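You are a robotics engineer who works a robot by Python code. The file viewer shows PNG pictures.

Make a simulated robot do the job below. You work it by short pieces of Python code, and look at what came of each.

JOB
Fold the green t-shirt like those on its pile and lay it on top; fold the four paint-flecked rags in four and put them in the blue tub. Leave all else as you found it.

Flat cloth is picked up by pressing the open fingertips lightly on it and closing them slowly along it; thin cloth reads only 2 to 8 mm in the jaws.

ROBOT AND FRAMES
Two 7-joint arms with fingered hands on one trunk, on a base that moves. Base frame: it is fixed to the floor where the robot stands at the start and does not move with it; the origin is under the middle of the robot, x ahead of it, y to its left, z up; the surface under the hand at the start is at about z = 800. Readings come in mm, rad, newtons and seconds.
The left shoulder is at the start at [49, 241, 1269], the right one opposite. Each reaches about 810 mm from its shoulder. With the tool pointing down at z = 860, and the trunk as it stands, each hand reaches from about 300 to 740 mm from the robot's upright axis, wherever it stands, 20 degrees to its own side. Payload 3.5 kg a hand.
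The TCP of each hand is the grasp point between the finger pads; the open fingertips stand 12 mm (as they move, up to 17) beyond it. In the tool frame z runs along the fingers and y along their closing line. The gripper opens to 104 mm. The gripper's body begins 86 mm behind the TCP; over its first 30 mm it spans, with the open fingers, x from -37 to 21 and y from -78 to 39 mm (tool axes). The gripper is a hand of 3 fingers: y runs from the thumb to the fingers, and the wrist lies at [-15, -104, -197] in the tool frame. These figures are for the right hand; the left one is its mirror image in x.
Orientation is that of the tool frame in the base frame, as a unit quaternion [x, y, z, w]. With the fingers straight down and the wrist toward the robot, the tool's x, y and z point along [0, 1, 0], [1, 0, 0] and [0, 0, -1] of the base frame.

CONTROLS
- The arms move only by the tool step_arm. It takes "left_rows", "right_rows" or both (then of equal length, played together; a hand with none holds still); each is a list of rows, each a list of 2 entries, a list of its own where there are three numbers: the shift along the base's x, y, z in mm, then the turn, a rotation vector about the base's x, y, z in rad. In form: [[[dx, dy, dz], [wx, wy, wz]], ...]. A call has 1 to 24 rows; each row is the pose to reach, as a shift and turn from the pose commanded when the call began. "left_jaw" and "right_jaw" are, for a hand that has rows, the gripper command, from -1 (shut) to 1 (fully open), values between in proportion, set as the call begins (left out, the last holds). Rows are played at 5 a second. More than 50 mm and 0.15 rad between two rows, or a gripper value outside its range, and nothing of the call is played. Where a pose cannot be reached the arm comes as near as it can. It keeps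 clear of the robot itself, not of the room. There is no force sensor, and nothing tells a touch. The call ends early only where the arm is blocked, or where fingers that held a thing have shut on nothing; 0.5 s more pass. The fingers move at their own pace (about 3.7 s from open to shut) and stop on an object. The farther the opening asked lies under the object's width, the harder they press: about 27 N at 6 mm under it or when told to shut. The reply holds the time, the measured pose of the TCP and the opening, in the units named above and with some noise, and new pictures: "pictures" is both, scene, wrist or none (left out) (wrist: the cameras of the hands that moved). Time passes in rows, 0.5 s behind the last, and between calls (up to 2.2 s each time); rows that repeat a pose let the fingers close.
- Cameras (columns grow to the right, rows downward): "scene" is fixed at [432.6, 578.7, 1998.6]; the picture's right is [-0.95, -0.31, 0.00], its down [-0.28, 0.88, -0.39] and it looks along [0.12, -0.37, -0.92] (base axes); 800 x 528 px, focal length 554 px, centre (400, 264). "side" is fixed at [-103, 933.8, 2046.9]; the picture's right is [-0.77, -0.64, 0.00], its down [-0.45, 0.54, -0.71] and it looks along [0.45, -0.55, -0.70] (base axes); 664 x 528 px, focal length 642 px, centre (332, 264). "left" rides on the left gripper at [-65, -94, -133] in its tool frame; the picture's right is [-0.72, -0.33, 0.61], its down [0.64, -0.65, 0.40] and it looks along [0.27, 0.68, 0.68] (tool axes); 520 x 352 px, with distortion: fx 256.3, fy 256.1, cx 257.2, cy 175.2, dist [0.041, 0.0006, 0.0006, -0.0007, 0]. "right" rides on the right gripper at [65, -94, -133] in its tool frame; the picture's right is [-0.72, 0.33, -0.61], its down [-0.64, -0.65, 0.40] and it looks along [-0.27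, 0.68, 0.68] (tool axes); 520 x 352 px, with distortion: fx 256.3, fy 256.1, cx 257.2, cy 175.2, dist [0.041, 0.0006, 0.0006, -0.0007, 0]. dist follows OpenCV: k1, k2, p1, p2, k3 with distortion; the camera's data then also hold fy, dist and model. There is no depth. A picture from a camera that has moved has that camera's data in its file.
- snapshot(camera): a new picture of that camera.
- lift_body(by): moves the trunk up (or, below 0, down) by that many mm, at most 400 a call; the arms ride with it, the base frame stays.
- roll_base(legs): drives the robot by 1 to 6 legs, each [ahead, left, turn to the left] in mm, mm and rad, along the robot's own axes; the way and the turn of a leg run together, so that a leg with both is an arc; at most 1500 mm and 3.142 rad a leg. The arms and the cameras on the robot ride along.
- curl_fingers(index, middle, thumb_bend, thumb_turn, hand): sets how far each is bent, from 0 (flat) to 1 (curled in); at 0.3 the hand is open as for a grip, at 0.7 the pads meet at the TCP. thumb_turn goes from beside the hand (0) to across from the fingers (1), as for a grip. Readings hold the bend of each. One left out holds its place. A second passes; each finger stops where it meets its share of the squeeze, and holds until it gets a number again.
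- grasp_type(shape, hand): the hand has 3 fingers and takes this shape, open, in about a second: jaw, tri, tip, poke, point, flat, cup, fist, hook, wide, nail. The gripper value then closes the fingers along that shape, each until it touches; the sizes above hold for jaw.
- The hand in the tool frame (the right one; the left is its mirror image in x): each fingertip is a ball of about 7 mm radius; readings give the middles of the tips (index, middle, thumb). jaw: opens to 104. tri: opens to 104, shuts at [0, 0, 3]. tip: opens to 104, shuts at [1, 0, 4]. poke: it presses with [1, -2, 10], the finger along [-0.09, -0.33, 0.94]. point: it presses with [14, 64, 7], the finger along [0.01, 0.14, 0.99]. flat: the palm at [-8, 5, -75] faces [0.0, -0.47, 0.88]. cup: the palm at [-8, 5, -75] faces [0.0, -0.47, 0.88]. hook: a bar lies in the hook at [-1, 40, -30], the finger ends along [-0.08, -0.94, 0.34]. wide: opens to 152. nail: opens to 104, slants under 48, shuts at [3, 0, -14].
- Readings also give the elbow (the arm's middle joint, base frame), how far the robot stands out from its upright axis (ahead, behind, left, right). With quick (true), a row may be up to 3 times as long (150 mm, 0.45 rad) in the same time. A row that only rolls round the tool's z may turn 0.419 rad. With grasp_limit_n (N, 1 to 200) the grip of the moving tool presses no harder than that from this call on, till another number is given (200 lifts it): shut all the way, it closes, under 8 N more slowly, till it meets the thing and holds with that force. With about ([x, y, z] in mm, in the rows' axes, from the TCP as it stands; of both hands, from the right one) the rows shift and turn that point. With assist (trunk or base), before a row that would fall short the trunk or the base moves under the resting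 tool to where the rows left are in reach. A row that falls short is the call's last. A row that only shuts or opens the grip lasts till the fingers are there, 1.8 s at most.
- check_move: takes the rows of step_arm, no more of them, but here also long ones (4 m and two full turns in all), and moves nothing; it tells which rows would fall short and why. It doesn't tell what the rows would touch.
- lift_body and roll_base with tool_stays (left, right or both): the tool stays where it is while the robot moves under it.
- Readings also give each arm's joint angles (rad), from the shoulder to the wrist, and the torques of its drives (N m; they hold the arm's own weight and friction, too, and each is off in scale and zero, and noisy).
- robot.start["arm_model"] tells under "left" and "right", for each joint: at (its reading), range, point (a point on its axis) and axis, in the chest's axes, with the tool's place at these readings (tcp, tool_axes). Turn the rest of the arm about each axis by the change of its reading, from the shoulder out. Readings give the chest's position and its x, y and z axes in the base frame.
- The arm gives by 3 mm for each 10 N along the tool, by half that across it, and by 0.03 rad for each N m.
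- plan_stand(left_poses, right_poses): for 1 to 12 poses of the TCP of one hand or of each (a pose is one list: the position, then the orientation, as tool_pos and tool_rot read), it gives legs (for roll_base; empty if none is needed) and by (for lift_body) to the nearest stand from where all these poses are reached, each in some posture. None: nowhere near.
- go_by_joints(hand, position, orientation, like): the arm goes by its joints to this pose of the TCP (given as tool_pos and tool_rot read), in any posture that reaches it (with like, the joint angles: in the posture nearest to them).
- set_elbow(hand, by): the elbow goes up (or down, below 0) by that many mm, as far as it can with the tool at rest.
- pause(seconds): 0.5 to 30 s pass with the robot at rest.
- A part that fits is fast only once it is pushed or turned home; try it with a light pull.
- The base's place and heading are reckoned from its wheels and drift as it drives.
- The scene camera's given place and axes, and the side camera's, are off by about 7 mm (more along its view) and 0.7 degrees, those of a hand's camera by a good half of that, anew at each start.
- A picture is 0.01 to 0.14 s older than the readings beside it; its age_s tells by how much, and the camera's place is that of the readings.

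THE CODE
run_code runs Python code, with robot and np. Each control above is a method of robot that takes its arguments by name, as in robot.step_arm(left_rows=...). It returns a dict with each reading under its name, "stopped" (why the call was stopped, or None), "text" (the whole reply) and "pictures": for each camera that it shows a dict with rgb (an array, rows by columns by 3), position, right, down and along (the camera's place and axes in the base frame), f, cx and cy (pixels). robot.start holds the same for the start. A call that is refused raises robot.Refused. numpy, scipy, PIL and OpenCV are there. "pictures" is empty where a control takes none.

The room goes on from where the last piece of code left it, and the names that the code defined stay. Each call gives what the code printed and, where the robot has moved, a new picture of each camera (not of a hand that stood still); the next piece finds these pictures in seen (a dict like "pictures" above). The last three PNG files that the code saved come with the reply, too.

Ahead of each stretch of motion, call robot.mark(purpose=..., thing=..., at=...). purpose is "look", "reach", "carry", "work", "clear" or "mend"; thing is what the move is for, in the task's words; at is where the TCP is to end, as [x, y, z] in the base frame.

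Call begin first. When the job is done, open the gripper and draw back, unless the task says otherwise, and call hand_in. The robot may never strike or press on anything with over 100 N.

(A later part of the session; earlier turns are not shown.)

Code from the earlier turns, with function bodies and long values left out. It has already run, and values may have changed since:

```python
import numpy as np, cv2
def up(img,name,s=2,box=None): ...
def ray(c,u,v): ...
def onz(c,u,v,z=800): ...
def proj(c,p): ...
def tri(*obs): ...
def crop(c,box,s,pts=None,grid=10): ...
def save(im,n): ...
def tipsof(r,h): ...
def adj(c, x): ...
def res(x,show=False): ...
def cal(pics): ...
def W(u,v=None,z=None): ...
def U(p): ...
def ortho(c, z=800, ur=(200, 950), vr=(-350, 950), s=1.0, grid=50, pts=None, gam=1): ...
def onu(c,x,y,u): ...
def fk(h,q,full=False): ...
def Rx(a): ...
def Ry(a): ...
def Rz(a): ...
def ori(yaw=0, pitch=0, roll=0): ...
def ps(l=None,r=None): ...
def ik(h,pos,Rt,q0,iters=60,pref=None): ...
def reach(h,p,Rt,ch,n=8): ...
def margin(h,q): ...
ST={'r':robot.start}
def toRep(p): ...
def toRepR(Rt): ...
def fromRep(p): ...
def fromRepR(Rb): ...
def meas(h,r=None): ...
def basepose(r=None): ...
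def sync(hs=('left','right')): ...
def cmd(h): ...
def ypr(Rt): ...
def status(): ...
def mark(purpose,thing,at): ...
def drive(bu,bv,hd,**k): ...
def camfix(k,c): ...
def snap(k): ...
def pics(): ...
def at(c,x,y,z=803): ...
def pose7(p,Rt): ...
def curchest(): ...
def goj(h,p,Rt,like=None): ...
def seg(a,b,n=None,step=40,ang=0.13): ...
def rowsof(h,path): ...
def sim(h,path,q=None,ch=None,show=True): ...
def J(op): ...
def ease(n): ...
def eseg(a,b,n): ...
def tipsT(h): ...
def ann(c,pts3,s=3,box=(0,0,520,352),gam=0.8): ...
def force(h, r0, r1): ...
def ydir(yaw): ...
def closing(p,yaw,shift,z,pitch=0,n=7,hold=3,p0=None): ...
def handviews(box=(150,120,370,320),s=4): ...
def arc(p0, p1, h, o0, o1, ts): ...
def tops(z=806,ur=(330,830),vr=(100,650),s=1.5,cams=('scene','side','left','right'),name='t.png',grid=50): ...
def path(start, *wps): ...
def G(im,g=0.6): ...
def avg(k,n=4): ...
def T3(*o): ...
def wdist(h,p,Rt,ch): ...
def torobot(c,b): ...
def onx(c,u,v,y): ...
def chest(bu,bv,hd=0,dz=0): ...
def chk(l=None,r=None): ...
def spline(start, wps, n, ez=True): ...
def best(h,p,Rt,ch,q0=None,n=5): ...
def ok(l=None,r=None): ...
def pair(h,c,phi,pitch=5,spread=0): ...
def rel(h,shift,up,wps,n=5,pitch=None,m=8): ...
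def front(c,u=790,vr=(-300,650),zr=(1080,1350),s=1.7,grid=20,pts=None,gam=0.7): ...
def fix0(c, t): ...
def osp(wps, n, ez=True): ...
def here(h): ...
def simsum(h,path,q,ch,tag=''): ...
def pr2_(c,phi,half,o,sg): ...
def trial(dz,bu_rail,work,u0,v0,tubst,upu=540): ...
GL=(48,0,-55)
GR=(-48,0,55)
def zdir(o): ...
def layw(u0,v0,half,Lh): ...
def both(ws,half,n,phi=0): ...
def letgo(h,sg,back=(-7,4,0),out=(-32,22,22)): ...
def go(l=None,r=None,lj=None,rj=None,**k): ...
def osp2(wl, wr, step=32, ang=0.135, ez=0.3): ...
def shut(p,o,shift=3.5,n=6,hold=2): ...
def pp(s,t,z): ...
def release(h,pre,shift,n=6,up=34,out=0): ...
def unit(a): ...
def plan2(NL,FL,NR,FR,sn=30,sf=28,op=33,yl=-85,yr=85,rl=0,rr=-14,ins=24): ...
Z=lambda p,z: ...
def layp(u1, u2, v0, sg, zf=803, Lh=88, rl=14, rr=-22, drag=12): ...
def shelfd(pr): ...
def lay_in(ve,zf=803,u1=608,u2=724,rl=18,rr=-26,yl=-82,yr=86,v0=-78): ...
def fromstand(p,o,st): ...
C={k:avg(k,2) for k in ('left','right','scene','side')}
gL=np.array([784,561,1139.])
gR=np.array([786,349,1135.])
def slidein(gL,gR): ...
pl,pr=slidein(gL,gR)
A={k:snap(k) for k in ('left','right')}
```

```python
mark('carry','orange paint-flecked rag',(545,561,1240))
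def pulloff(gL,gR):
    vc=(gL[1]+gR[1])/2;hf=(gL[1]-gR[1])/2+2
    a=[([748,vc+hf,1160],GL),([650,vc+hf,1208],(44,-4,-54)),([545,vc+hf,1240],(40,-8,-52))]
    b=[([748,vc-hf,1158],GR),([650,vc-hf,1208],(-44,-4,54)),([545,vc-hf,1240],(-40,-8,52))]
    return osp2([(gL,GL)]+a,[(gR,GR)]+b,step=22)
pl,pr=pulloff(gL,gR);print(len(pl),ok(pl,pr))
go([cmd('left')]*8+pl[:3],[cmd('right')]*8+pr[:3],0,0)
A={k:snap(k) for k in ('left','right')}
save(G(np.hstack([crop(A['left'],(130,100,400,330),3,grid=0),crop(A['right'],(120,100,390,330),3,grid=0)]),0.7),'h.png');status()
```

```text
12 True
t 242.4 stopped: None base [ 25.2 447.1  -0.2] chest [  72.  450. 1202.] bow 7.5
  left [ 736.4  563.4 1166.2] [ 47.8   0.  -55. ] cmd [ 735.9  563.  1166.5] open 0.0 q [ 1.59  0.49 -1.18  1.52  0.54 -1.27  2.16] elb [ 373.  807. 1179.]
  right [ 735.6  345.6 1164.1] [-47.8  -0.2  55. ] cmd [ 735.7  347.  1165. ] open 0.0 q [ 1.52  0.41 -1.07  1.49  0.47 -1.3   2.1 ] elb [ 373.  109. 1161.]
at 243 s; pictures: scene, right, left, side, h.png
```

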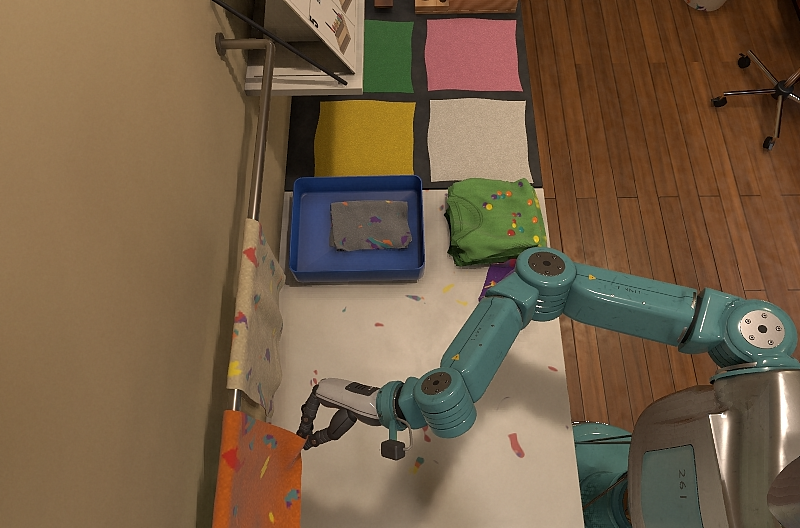

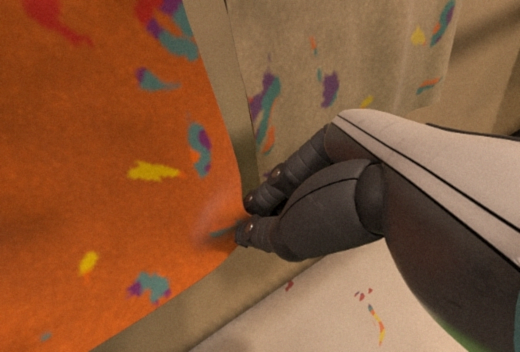

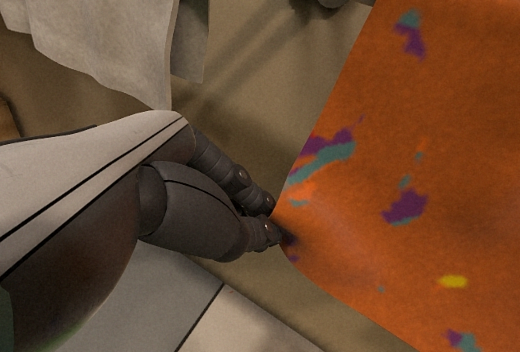

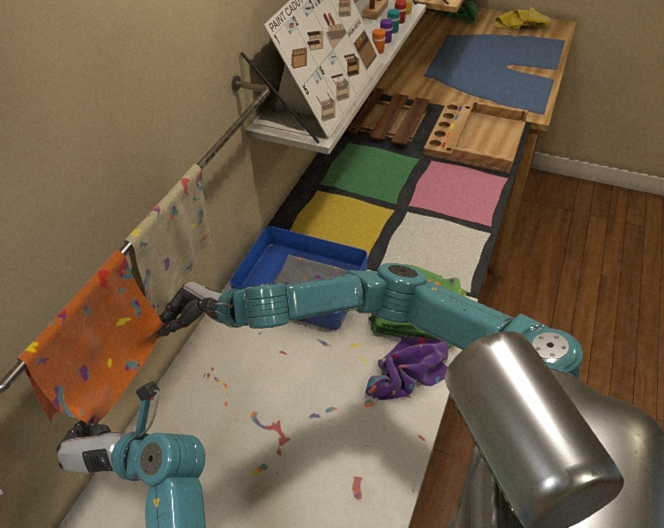

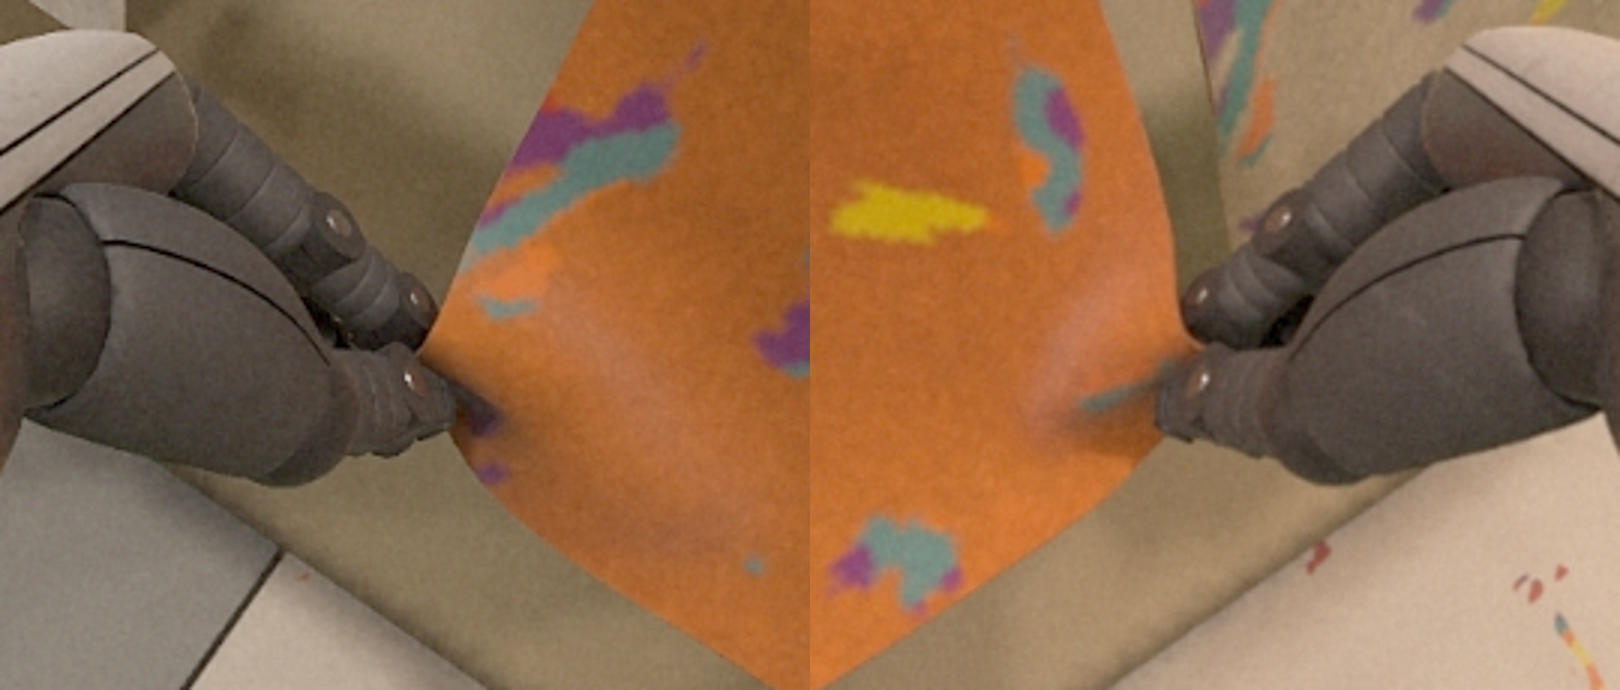

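```python
go(pl[3:],pr[3:])
def drive2(*wps):
    u0,v0,h0=basepose();legs=[]
    for bu,bv,hd in wps:
        th=np.radians(hd-h0);d=(Rz(-h0)@np.array([bu-u0,bv-v0,0]))[:2]
        if abs(th)>1e-4:
            V=np.array([[np.sin(th),-(1-np.cos(th))],[1-np.cos(th),np.sin(th)]])/th; d=np.linalg.solve(V,d)
        legs.append([float(d[0]),float(d[1]),float(th)]);u0,v0,h0=bu,bv,hd
    r=robot.roll_base(legs=legs);ST['r']=r;sync();return r
r=drive(-72,447,0);status()
C={k:snap(k) for k in ('left','right','side','scene')}
```

```text
t 247.4 stopped: None base [-75.5 449.9  -0.4] chest [ -27.  450. 1202.] bow 7.5
  left [ 445.5  563.9 1240. ] [ 39.9  -8.2 -51.9] cmd [ 445.5  563.9 1240. ] open 0.0 q [ 1.72  0.73 -0.96  2.15  1.02 -1.69  2.29] elb [ 237.  871. 1220.]
  right [ 446.   346.6 1239.7] [-40.   -7.9  52.1] cmd [ 446.   346.6 1239.7] open 0.0 q [ 1.6   0.6  -0.83  2.13  0.92 -1.81  2.23] elb [ 252.   55. 1193.]
at 248 s; pictures: scene, right, left, side
```

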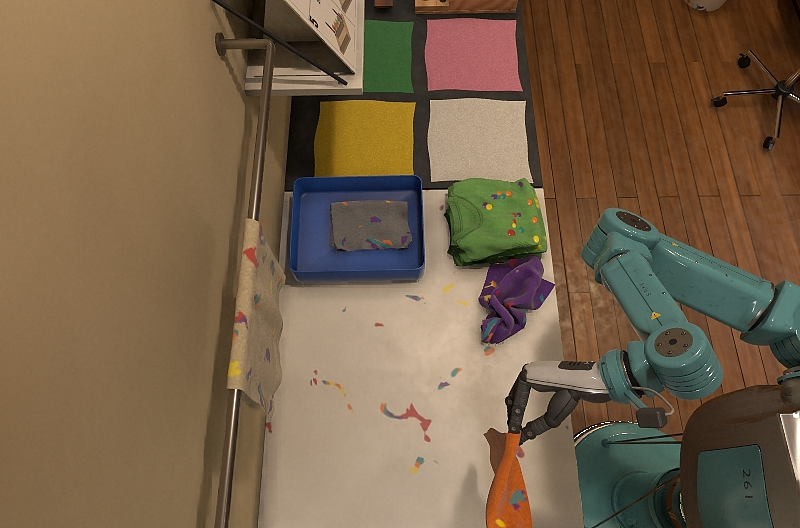

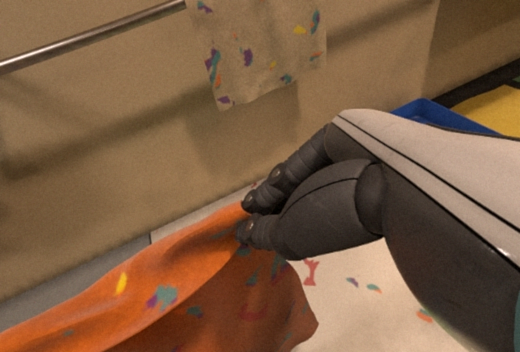

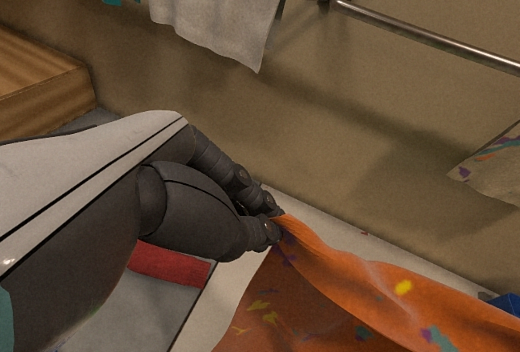

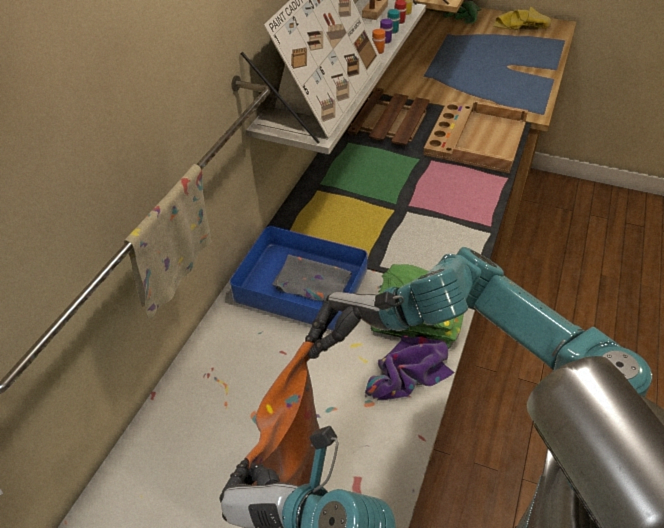

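```python
mark('carry','orange paint-flecked rag',(648,356,946))
r=drive(30,292,0);status()
C={k:snap(k) for k in ('left','right','side','scene')}
save(np.hstack([crop(C['scene'],(340,300,540,528),3.2,grid=10),crop(C['side'],(160,250,380,478),3.2,grid=10)]),'s.png')
```

```text
t 250.1 stopped: None base [ 32.3 289.6  -0.1] chest [  76.  291. 1202.] bow 7.5
  left [ 547.6  410.1 1239.9] [ 40.6  -8.3 -51.8] cmd [ 547.6  410.1 1239.9] open 0.0 q [ 1.72  0.73 -0.96  2.15  1.02 -1.69  2.29] elb [ 336.  715. 1220.]
  right [ 550.5  192.6 1239.7] [-39.4  -8.   52.1] cmd [ 550.5  192.6 1239.7] open 0.0 q [ 1.6   0.6  -0.83  2.13  0.91 -1.81  2.23] elb [ 360. -101. 1193.]
at 251 s; pictures: scene, right, left, side, s.png
```

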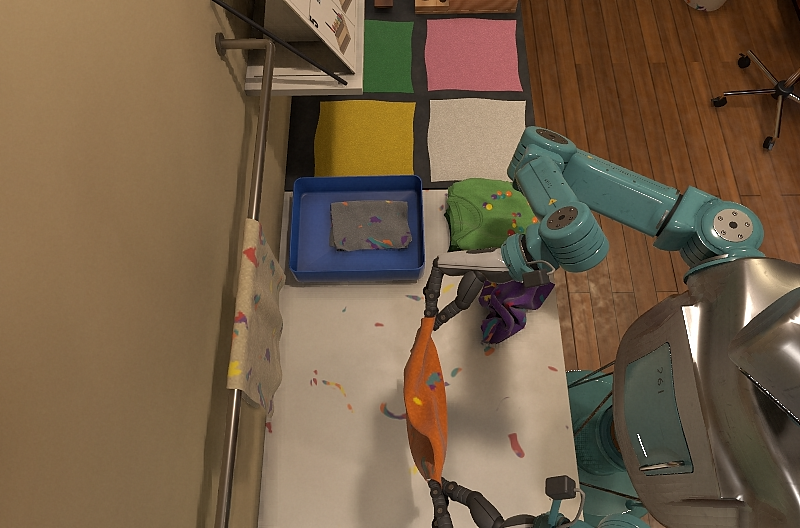

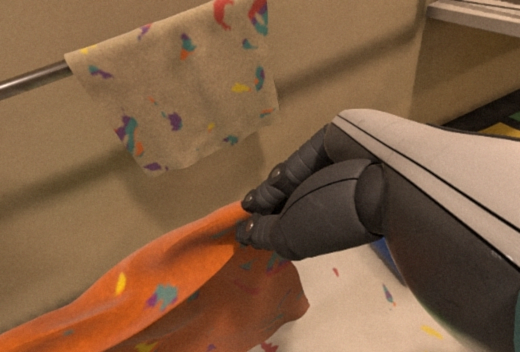

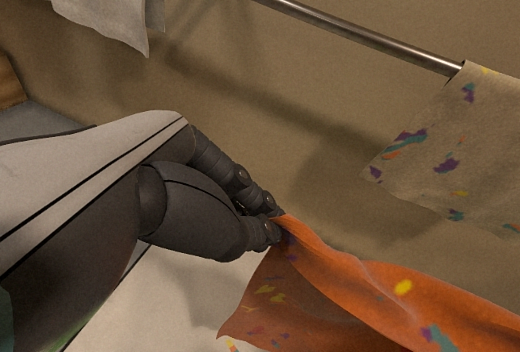

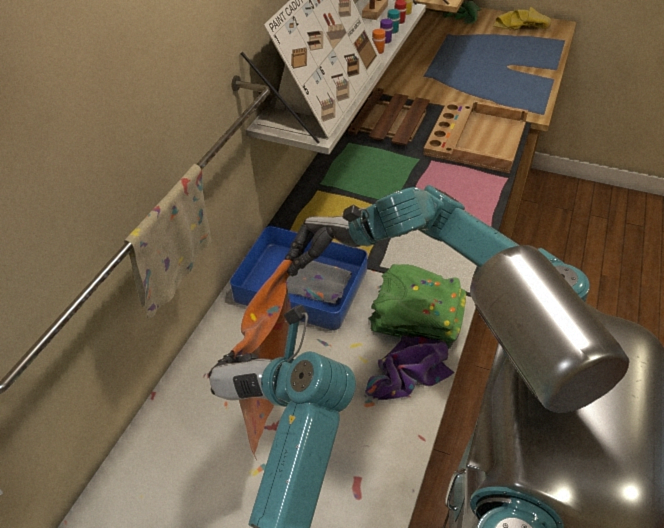

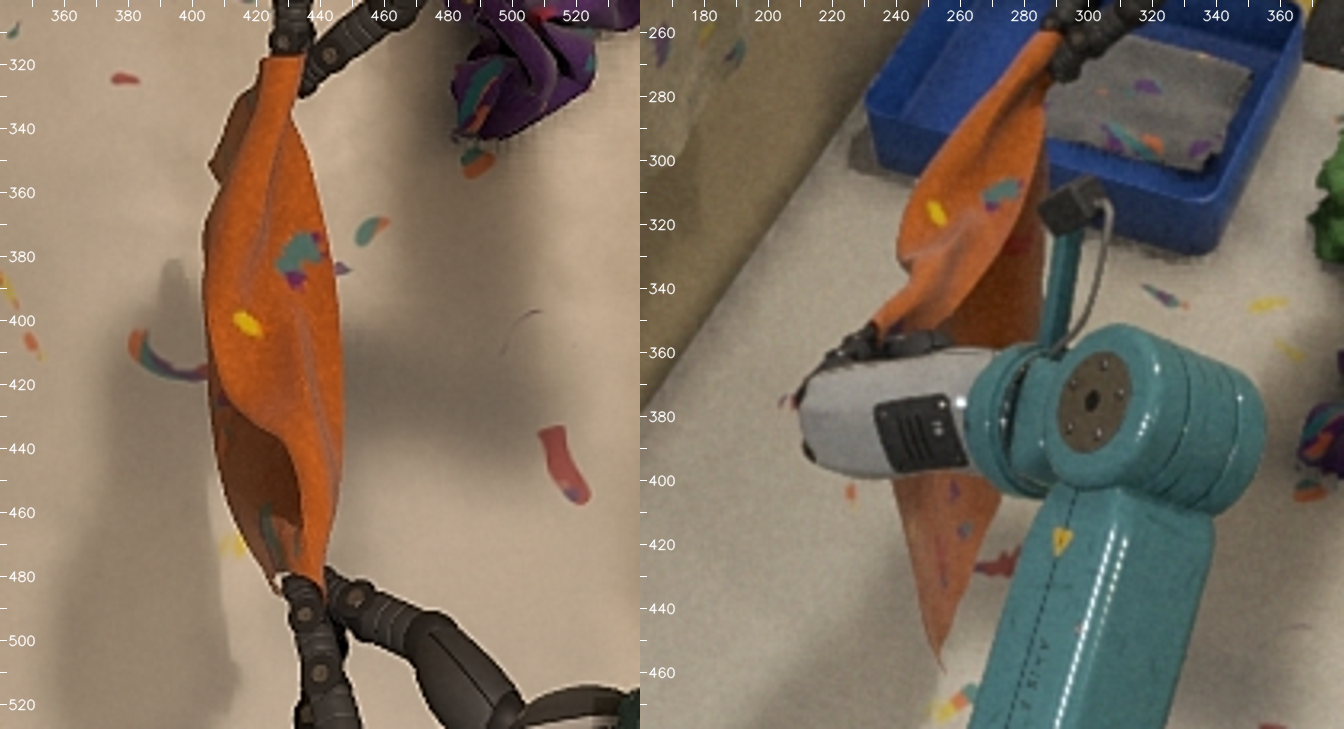

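```python
pc=T3((C['left'],216,338),(C['side'],254.5,458));print(pc)
Lh=1240-pc[0][2];print(Lh)
ws,half=layw(472,250,108,Lh)
print(ws)
pl,pr=both(ws,half,22);print(ok(pl,pr));simsum('left',pl,None,curchest());simsum('right',pr,None,curchest())
```

```text
(array([544.7, 403.5, 926. ]), [0.5, 0.5])
314.0
[([460, 250, np.float64(1136.0)], (40, -20, 42)), ([502, 250, np.float64(1086.0)], (40, -20, 40)), ([577, 250, np.float64(1009.0)], (38, -18, 38)), ([650, 250, np.float64(944.0)], (36, -15, 35))]
True
 left err 0 margin 0.14 at 8 / 22 [ 1.59  0.63 -1.04  2.37  1.13 -1.82  2.6 ] end [ 1.35  0.48 -1.33  1.57  0.75 -1.2   2.02] elbow zmin [ 360.  648. 1109.]
 right err 0 margin 0.07 at 8 / 22 [ 1.32  0.86 -0.68  2.45  1.18 -1.83  2.34] end [ 1.12  0.63 -0.99  1.64  0.73 -1.24  1.76] elbow zmin [ 321. -108. 1071.]
at 253 s; pictures: scene, side
```

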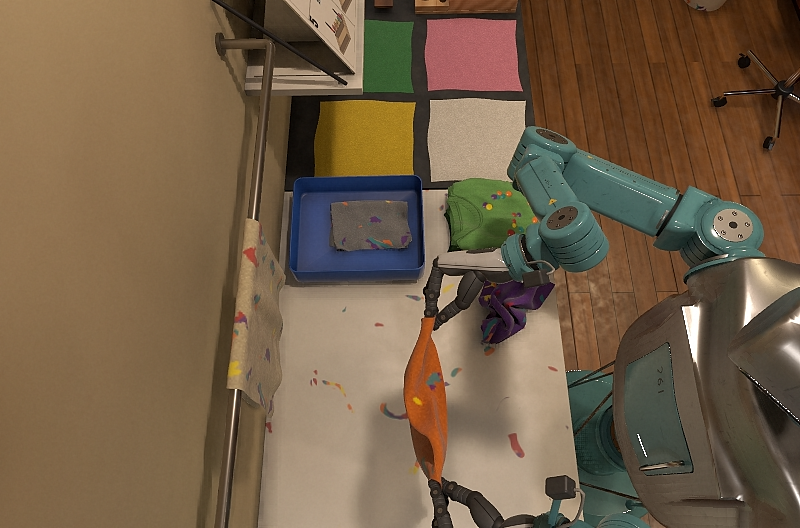

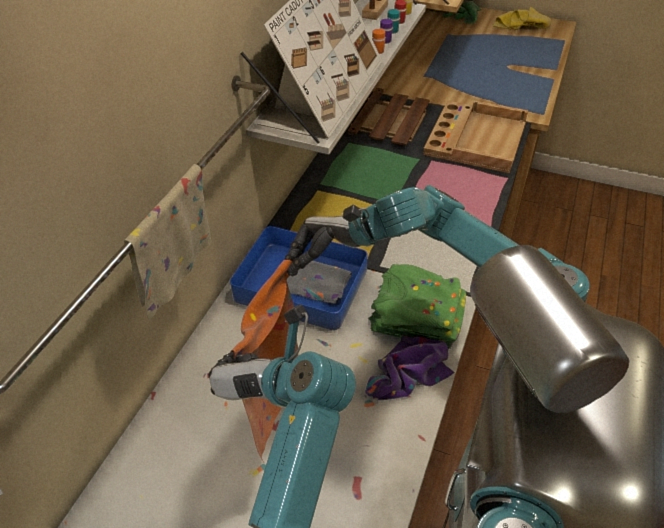

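```python
ws,half=layw(482,252,108,Lh)
pl,pr=both(ws,half,22);print(ok(pl,pr))
go(pl,pr);status()
C=tops(803,(420,780),(40,460),1.6)
```

```text
True
t 258.8 stopped: None base [ 32.4 289.3  -0.1] chest [  77.  290. 1202.] bow 7.5
  left [660.6 359.5 944.2] [ 35.8 -14.9 -35.2] cmd [660. 360. 944.] open 0.0 q [ 1.37  0.47 -1.34  1.52  0.77 -1.16  2.  ] elb [ 363.  645. 1113.]
  right [660.7 143.7 943.8] [-35.9 -15.3  35.1] cmd [660. 144. 944.] open 0.0 q [ 1.21  0.64 -1.1   1.58  0.79 -1.18  1.78] elb [ 330. -108. 1088.]
at 259 s; pictures: scene, right, left, side, t.png
```

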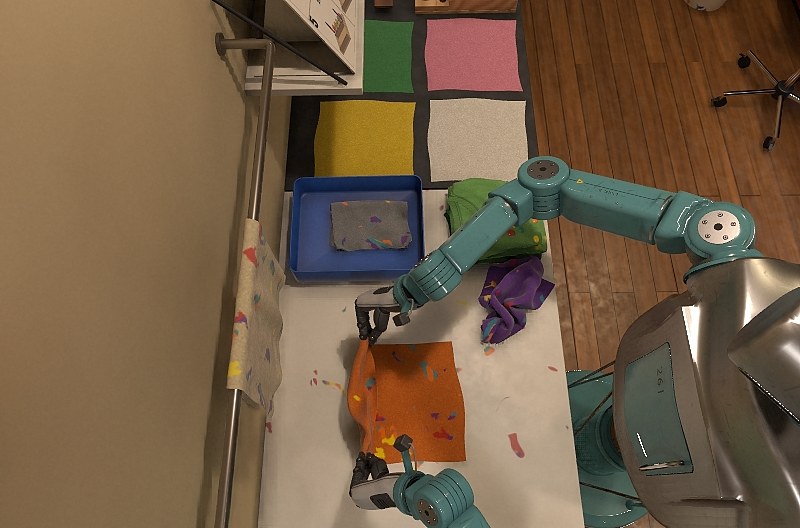

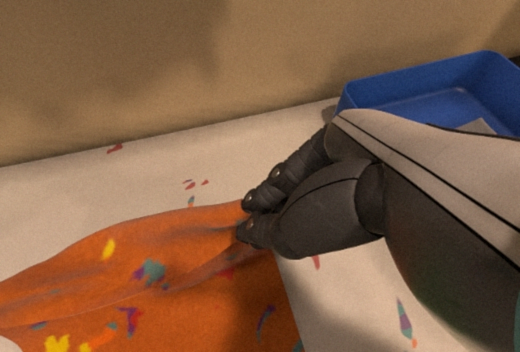

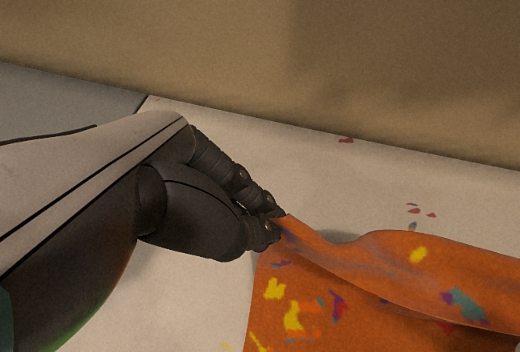

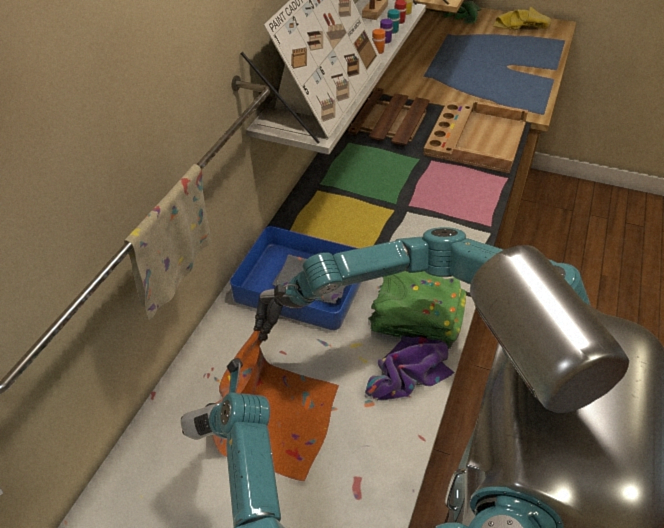

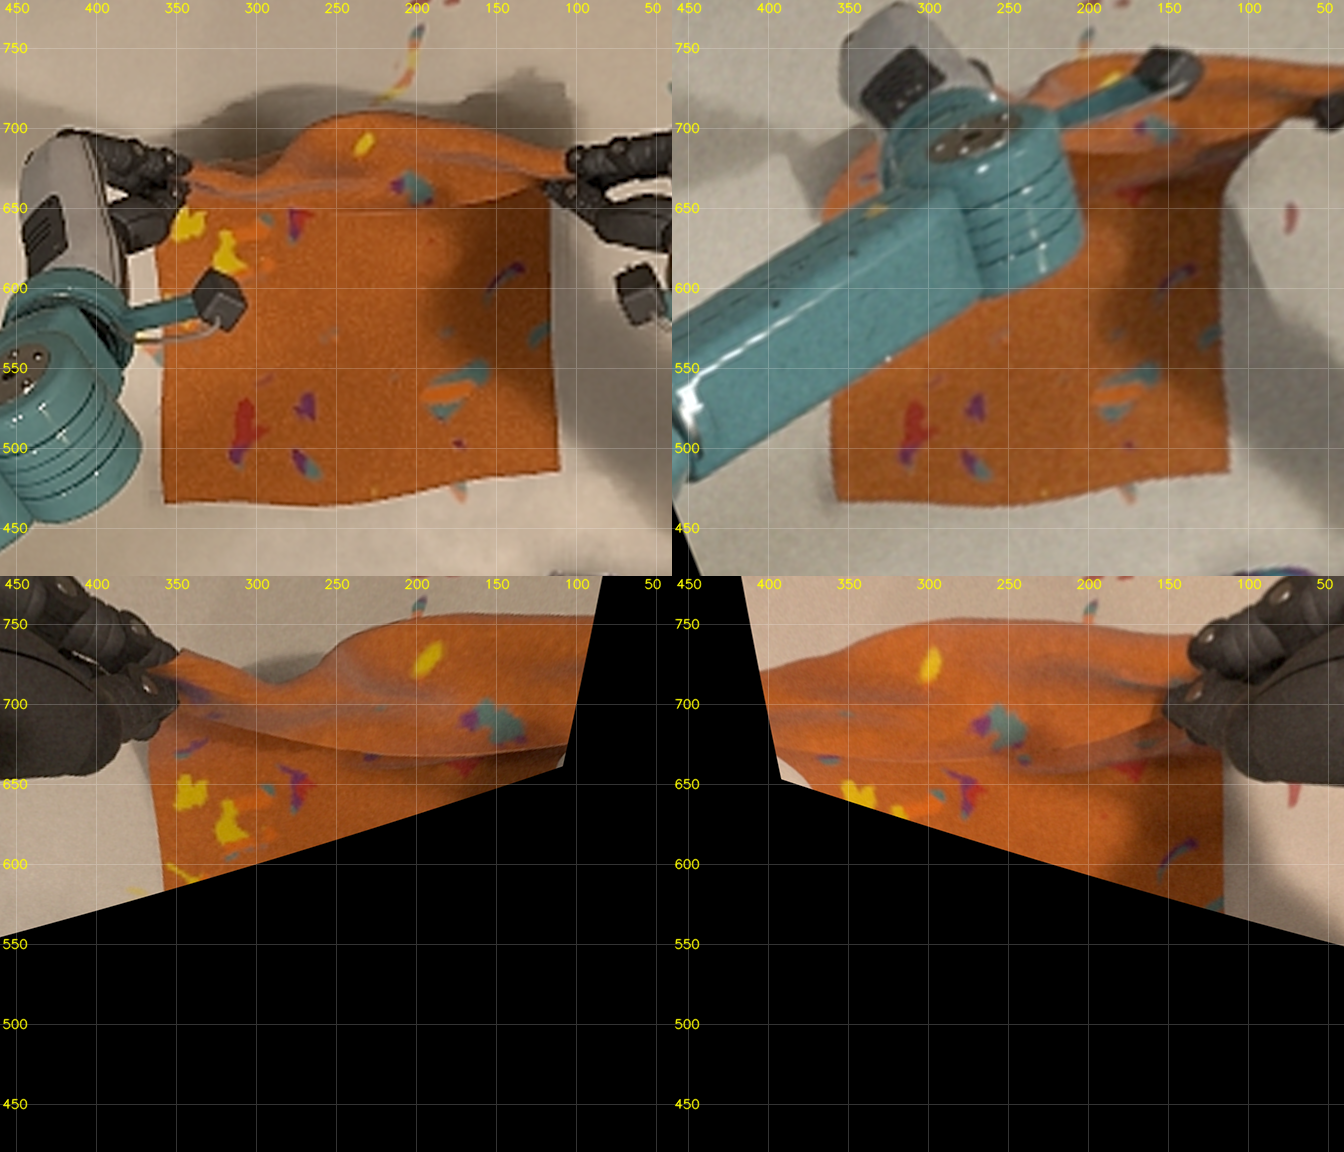

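```python
mark('work','orange paint-flecked rag',(503,343,825))
pl,pr=both([([600,243,922],(38,-20,33)),([545,238,864],(42,-25,30)),([509,236,825],(45,-28,28))],108,13,3.5)
print(ok(pl,pr));go(pl,pr);status()
C=tops(806,(420,780),(40,460),1.6)
```

```text
True
t 262.8 stopped: None base [ 32.4 289.3  -0.1] chest [  77.  290. 1202.] bow 7.5
  left [502.9 343.4 825.1] [ 48.2 -27.9 -28.1] cmd [502.4 343.8 825. ] open 0.0 q [ 1.07  0.55 -1.43  1.89  0.61 -1.34  2.47] elb [ 318.  665. 1044.]
  right [516.  128.4 825.6] [-41.4 -28.1  27.8] cmd [515.6 128.2 825. ] open 0.0 q [ 0.9   0.84 -1.16  1.91  0.75 -1.18  2.02] elb [ 259. -157. 1049.]
at 263 s; pictures: scene, right, left, side, t.png
```

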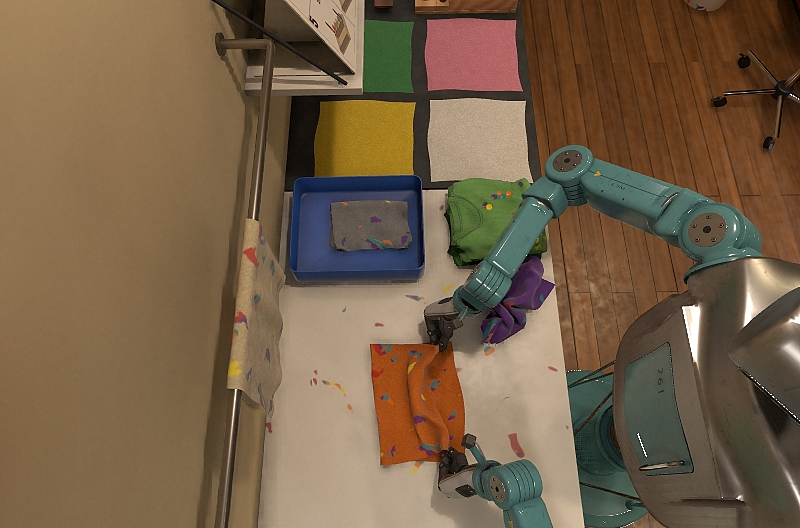

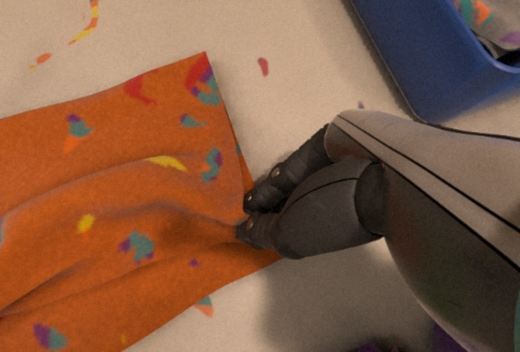

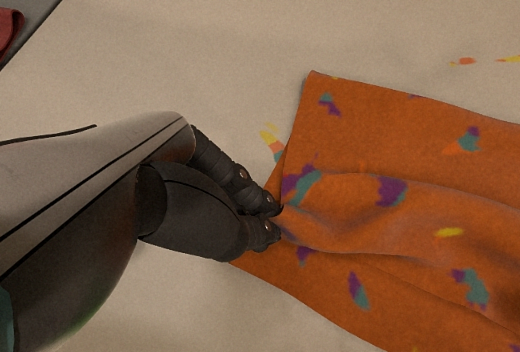

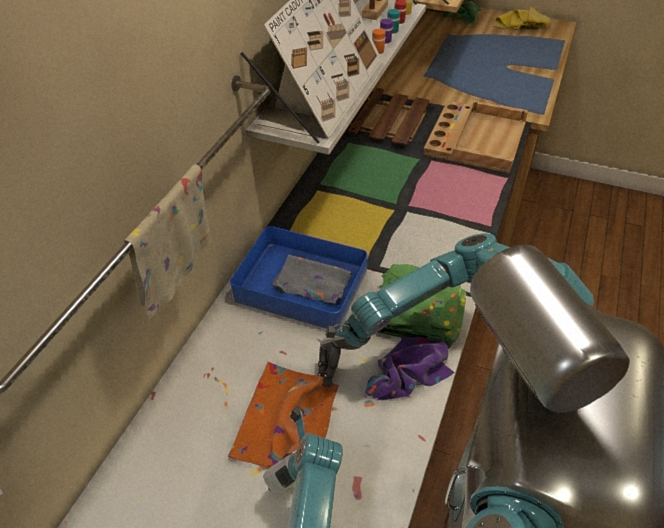

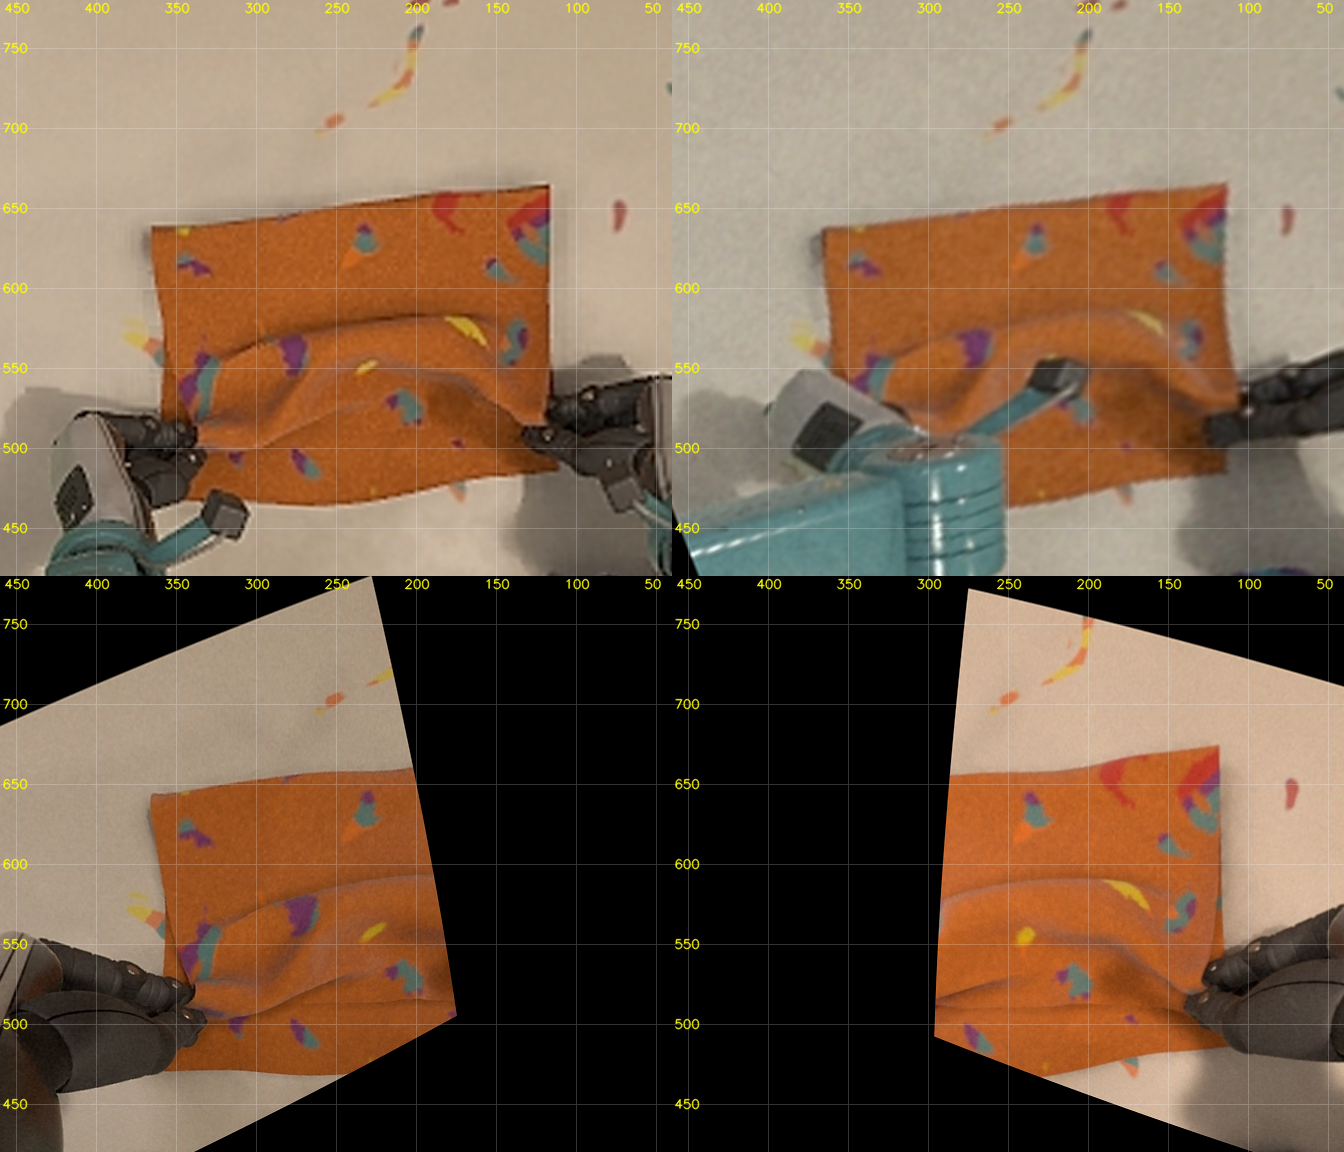

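```python
print([ (j['range']) for j in robot.start['arm_model']['left']['joints']] if 'joints' in robot.start['arm_model']['left'] else robot.start['arm_model']['left'])
for a in (0,15,25,35):
    out=[]
    for h,sg in (('left',1),('right',-1)):
        p,R=cmd(h);R2=Ry(a)@R;p2=p+[-16,0,-2]
        away=R2@np.array([-0.82*sg,0,-0.57])
        pa=seg((p,R),(p2,R2),5);out.append(pa)
        print(a,h,np.round(ypr(R2)),'away',away.round(2),'knuckle z',[round((p2+R2@np.array([x*sg,y,z]))[2]) for x,y,z in ((-6,30,-35),(11,30,-35),(-6,42,-70),(22,42,-70))])
        simsum(h,pa,None,curchest())
```

```text
{'at': [0.42761, 2.13122, 0.49375, 1.91148, 2.12005, -1.51931, 0.54908], 'range': [[-1.15192, 2.96706], [-0.40143, 2.56563], [-2.56563, 2.56563], [0.03491, 2.51327], [-2.86234, 2.86234], [-2.00713, 2.00713], [-3.00197, 3.00197]], 'point': [[20.0, 173.5, 0.0], [20.0, 240.5, 0.0], [0.1, 317.2, 43.8], [-28.2, 488.7, 166.9], [31.8, 462.9, 233.9], [159.0, 364.4, 333.7], [195.4, 364.3, 292.5]], 'axis': [[0.0, -1.0, 0.0], [0.91, 0.0, 0.4146], [0.2204, -0.847, -0.4838], [0.7405, 0.4681, -0.4822], [-0.672, 0.5204, -0.5268], [-0.3902, -0.8535, -0.3454], [-0.6631, 0.0003, 0.7485]], 'slides': [False, False, False, False, False, False, False], 'tcp': [278.7, 349.1, 145.3], 'tool_axes': [[-0.0005, 1.0, -0.0009], [0.9969, 0.0006, 0.0792], [0.0792, -0.0009, -0.9969]]}
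0 left [ 49. -28. -28.] away [0.62 0.01 0.78] knuckle z [839, 832, 860, 849]
 left err 0 margin 0.5 at 4 / 5 [ 1.06  0.57 -1.44  1.95  0.58 -1.37  2.51] end [ 1.06  0.57 -1.44  1.95  0.58 -1.37  2.51] elbow zmin [ 313.  669. 1040.]
0 right [-41. -28.  28.] away [0.61 0.07 0.78] knuckle z [839, 832, 860, 849]
 right err 0 margin 0.54 at 4 / 5 [ 0.86  0.87 -1.16  1.97  0.72 -1.18  2.06] end [ 0.86  0.87 -1.16  1.97  0.72 -1.18  2.06] elbow zmin [ 250. -163. 1048.]
15 left [ 56. -37. -14.] away [0.8  0.01 0.6 ] knuckle z [833, 830, 853, 847]
 left err 0 margin 0.56 at 0 / 5 [ 1.09  0.55 -1.42  1.87  0.68 -1.36  2.44] end [ 1.12  0.51 -1.38  1.77  0.94 -1.41  2.34] elbow zmin [ 320.  664. 1046.]
15 right [-49. -39.  15.] away [0.8  0.07 0.6 ] knuckle z [832, 828, 851, 845]
 right err 0 margin 0.62 at 0 / 5 [ 0.91  0.83 -1.15  1.89  0.81 -1.21  2.  ] end [ 0.97  0.78 -1.15  1.78  1.04 -1.34  1.91] elbow zmin [ 263. -155. 1050.]
25 left [ 63. -42.  -3.] away [0.89 0.01 0.45] knuckle z [829, 828, 847, 846]
 left err 0 margin 0.54 at 4 / 5 [ 1.15  0.46 -1.35  1.61  1.13 -1.47  2.23] end [ 1.15  0.46 -1.35  1.61  1.13 -1.47  2.23] elbow zmin [ 323.  662. 1048.]
25 right [-56. -45.   5.] away [0.89 0.07 0.45] knuckle z [827, 826, 843, 842]
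 right err 0 margin 0.56 at 4 / 5 [ 1.03  0.71 -1.15  1.61  1.2  -1.45  1.82] end [ 1.03  0.71 -1.15  1.61  1.2  -1.45  1.82] elbow zmin [ 267. -153. 1051.]
35 left [ 72. -46.  10.] away [0.96 0.01 0.29] knuckle z [825, 827, 840, 843]
 left err 0 margin 0.46 at 4 / 5 [ 1.18  0.38 -1.33  1.41  1.3  -1.55  2.11] end [ 1.18  0.38 -1.33  1.41  1.3  -1.55  2.11] elbow zmin [ 325.  660. 1050.]
35 right [-65. -50.  -8.] away [0.95 0.07 0.29] knuckle z [822, 823, 835, 838]
 right err 0 margin 0.44 at 4 / 5 [ 1.09  0.61 -1.16  1.4   1.32 -1.57  1.73] end [ 1.09  0.61 -1.16  1.4   1.32 -1.57  1.73] elbow zmin [ 271. -150. 1052.]
at 263 s; pictures: none, as the robot has not moved
```

```python
out=[]
for h in ('left','right'):
    p,R=cmd(h);out.append(eseg((p,R),(p+[-16 if h=='left' else -18,-1,-2],Ry(32)@R),6))
go(*out);status()
C=tops(806,(420,780),(40,460),1.6)
```

```text
t 264.9 stopped: None base [ 32.4 289.3  -0.1] chest [  77.  290. 1202.] bow 7.5
  left [486.9 342.5 822.5] [ 69.1 -45.1   5.8] cmd [486.4 342.8 823. ] open 0.0 q [ 1.17  0.41 -1.33  1.48  1.24 -1.52  2.15] elb [ 347.  625. 1058.]
  right [497.8 127.  823.3] [-61.6 -48.6  -3.6] cmd [497.6 127.2 823. ] open 0.0 q [ 1.07  0.65 -1.16  1.48  1.29 -1.53  1.76] elb [ 311. -112. 1058.]
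at 265 s; pictures: scene, right, left, side, t.png
```

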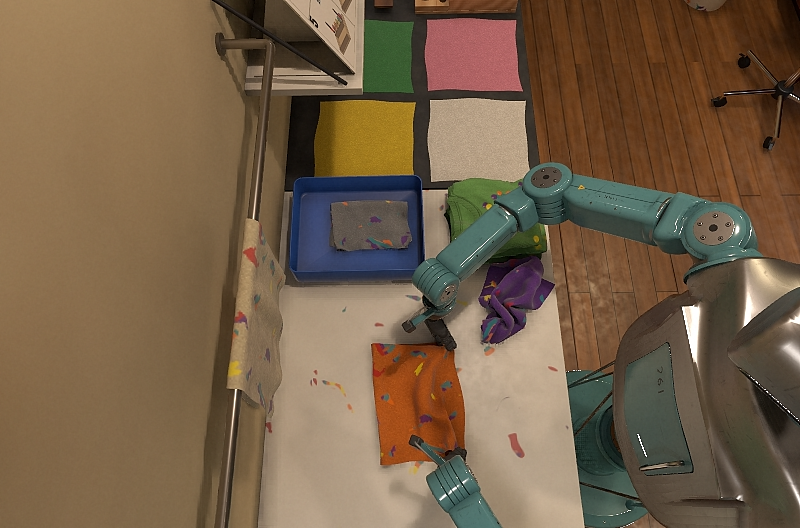

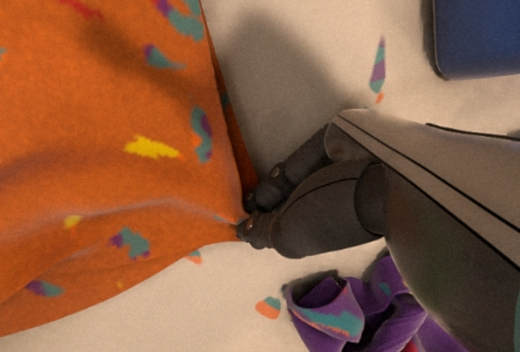

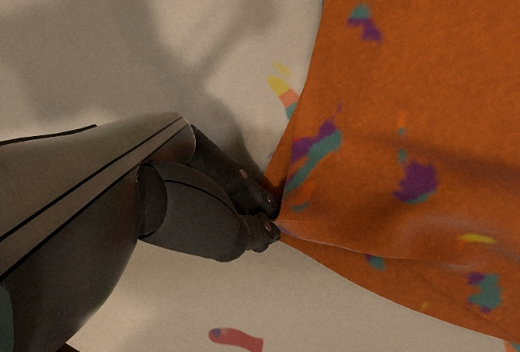

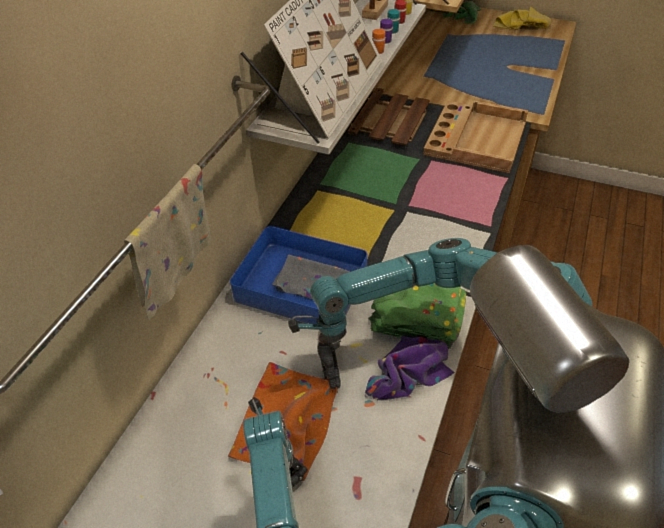

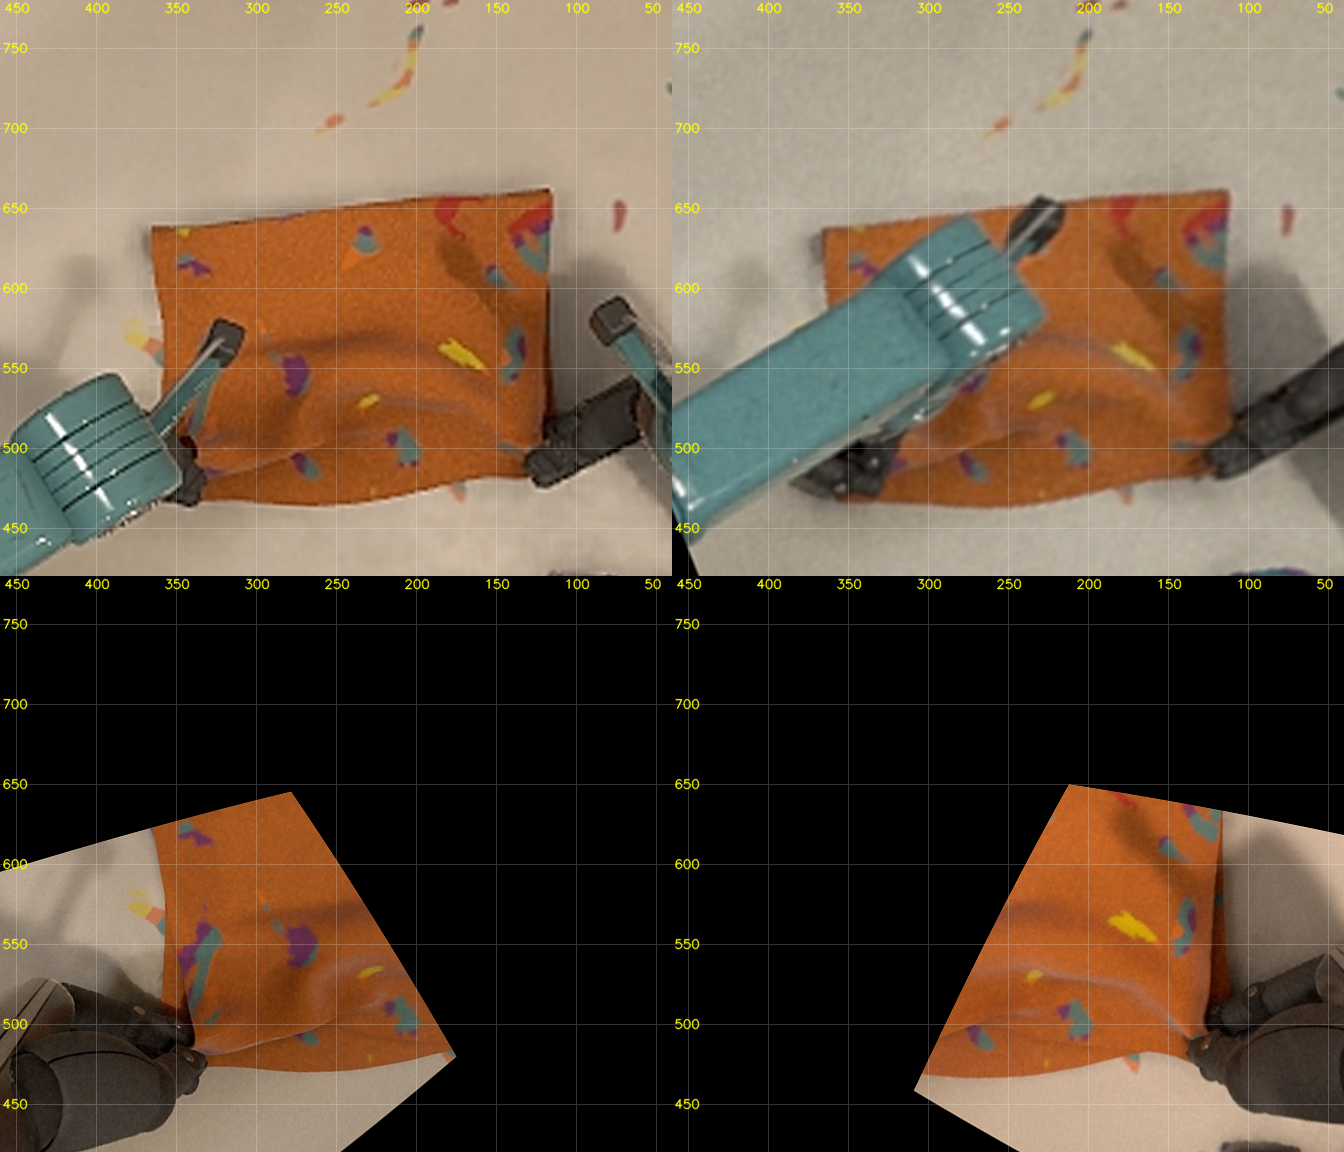

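```python
def after_fold(PLp,PRp,OL=(-86,0.5,0),OR=(88,0,-11)):
    a={};b={}
    for h,sg in (('left',1),('right',-1)):
        p,o=here(h);p1=p+[-1,sg*8,5];p2=p+[-3,sg*34,16]
        a[h]=seg(cmd(h),(p1,ori(*o)),4)+seg((p1,ori(*o)),(p2,ori(*o)),2)
        P_,O_=(PLp,OL) if sg>0 else (PRp,OR)
        mid=np.array([(p[0]+P_[0])/2,p[1]+sg*22,888])
        b[h]=[(p2,o),(p2+[3,sg*4,32],(o[0]-sg*22,o[1]*0.7,o[2])),(mid,(-sg*15,-5,0)),([P_[0]-4,P_[1]+sg*45,880],(O_[0]+sg*22,0,O_[2]*0.7)),(Z(P_,864),O_)]
    return a,osp2(b['left'],b['right'],ez=0.1)
PL=np.array([510,235.5,811.]);PR=np.array([622,239.5,811.])
a,(pl,pr)=after_fold(PL,PR)
print(len(pl),ok(a['left']+pl,a['right']+pr));simsum('left',a['left']+pl,None,curchest());simsum('right',a['right']+pr,None,curchest())
mark('clear','orange paint-flecked rag',a['left'][-1][0])
go(a['left'],a['right'],22,22)
mark('reach','orange paint-flecked rag',PL)
go(pl[:10],pr[:10],92,92);status()
C=tops(806,(420,780),(40,460),1.6)
```

```text
22 True
 left err 0 margin 0.3 at 10 / 28 [ 1.37  0.41 -1.46  1.66  1.12 -1.7   1.83] end [ 1.47  0.25 -1.71  1.39  1.68 -0.74 -0.49] elbow zmin [ 347.  627. 1060.]
 right err 0 margin 0.34 at 9 / 28 [ 1.22  0.72 -1.24  1.69  1.14 -1.66  1.52] end [ 1.32  0.36 -1.36  1.1   1.65 -0.93 -1.03] elbow zmin [ 311. -113. 1059.]
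t 269.5 stopped: None base [ 32.4 289.3  -0.1] chest [  77.  290. 1202.] bow 7.5
  left [495.5 371.8 886.4] [ 1.8 -9.4  1.1] cmd [495.  371.8 886.6] open 93.0 q [ 1.44  0.51 -1.61  1.94  0.81 -1.48  1.51] elb [ 363.  653. 1126.]
  right [539.6  98.  886.6] [-0.4 -9.7 -0.7] cmd [539.5  98.2 886.6] open 92.7 q [ 1.26  0.79 -1.34  1.89  0.82 -1.36  1.11] elb [ 310. -144. 1106.]
at 269 s; pictures: scene, right, left, side, t.png
```

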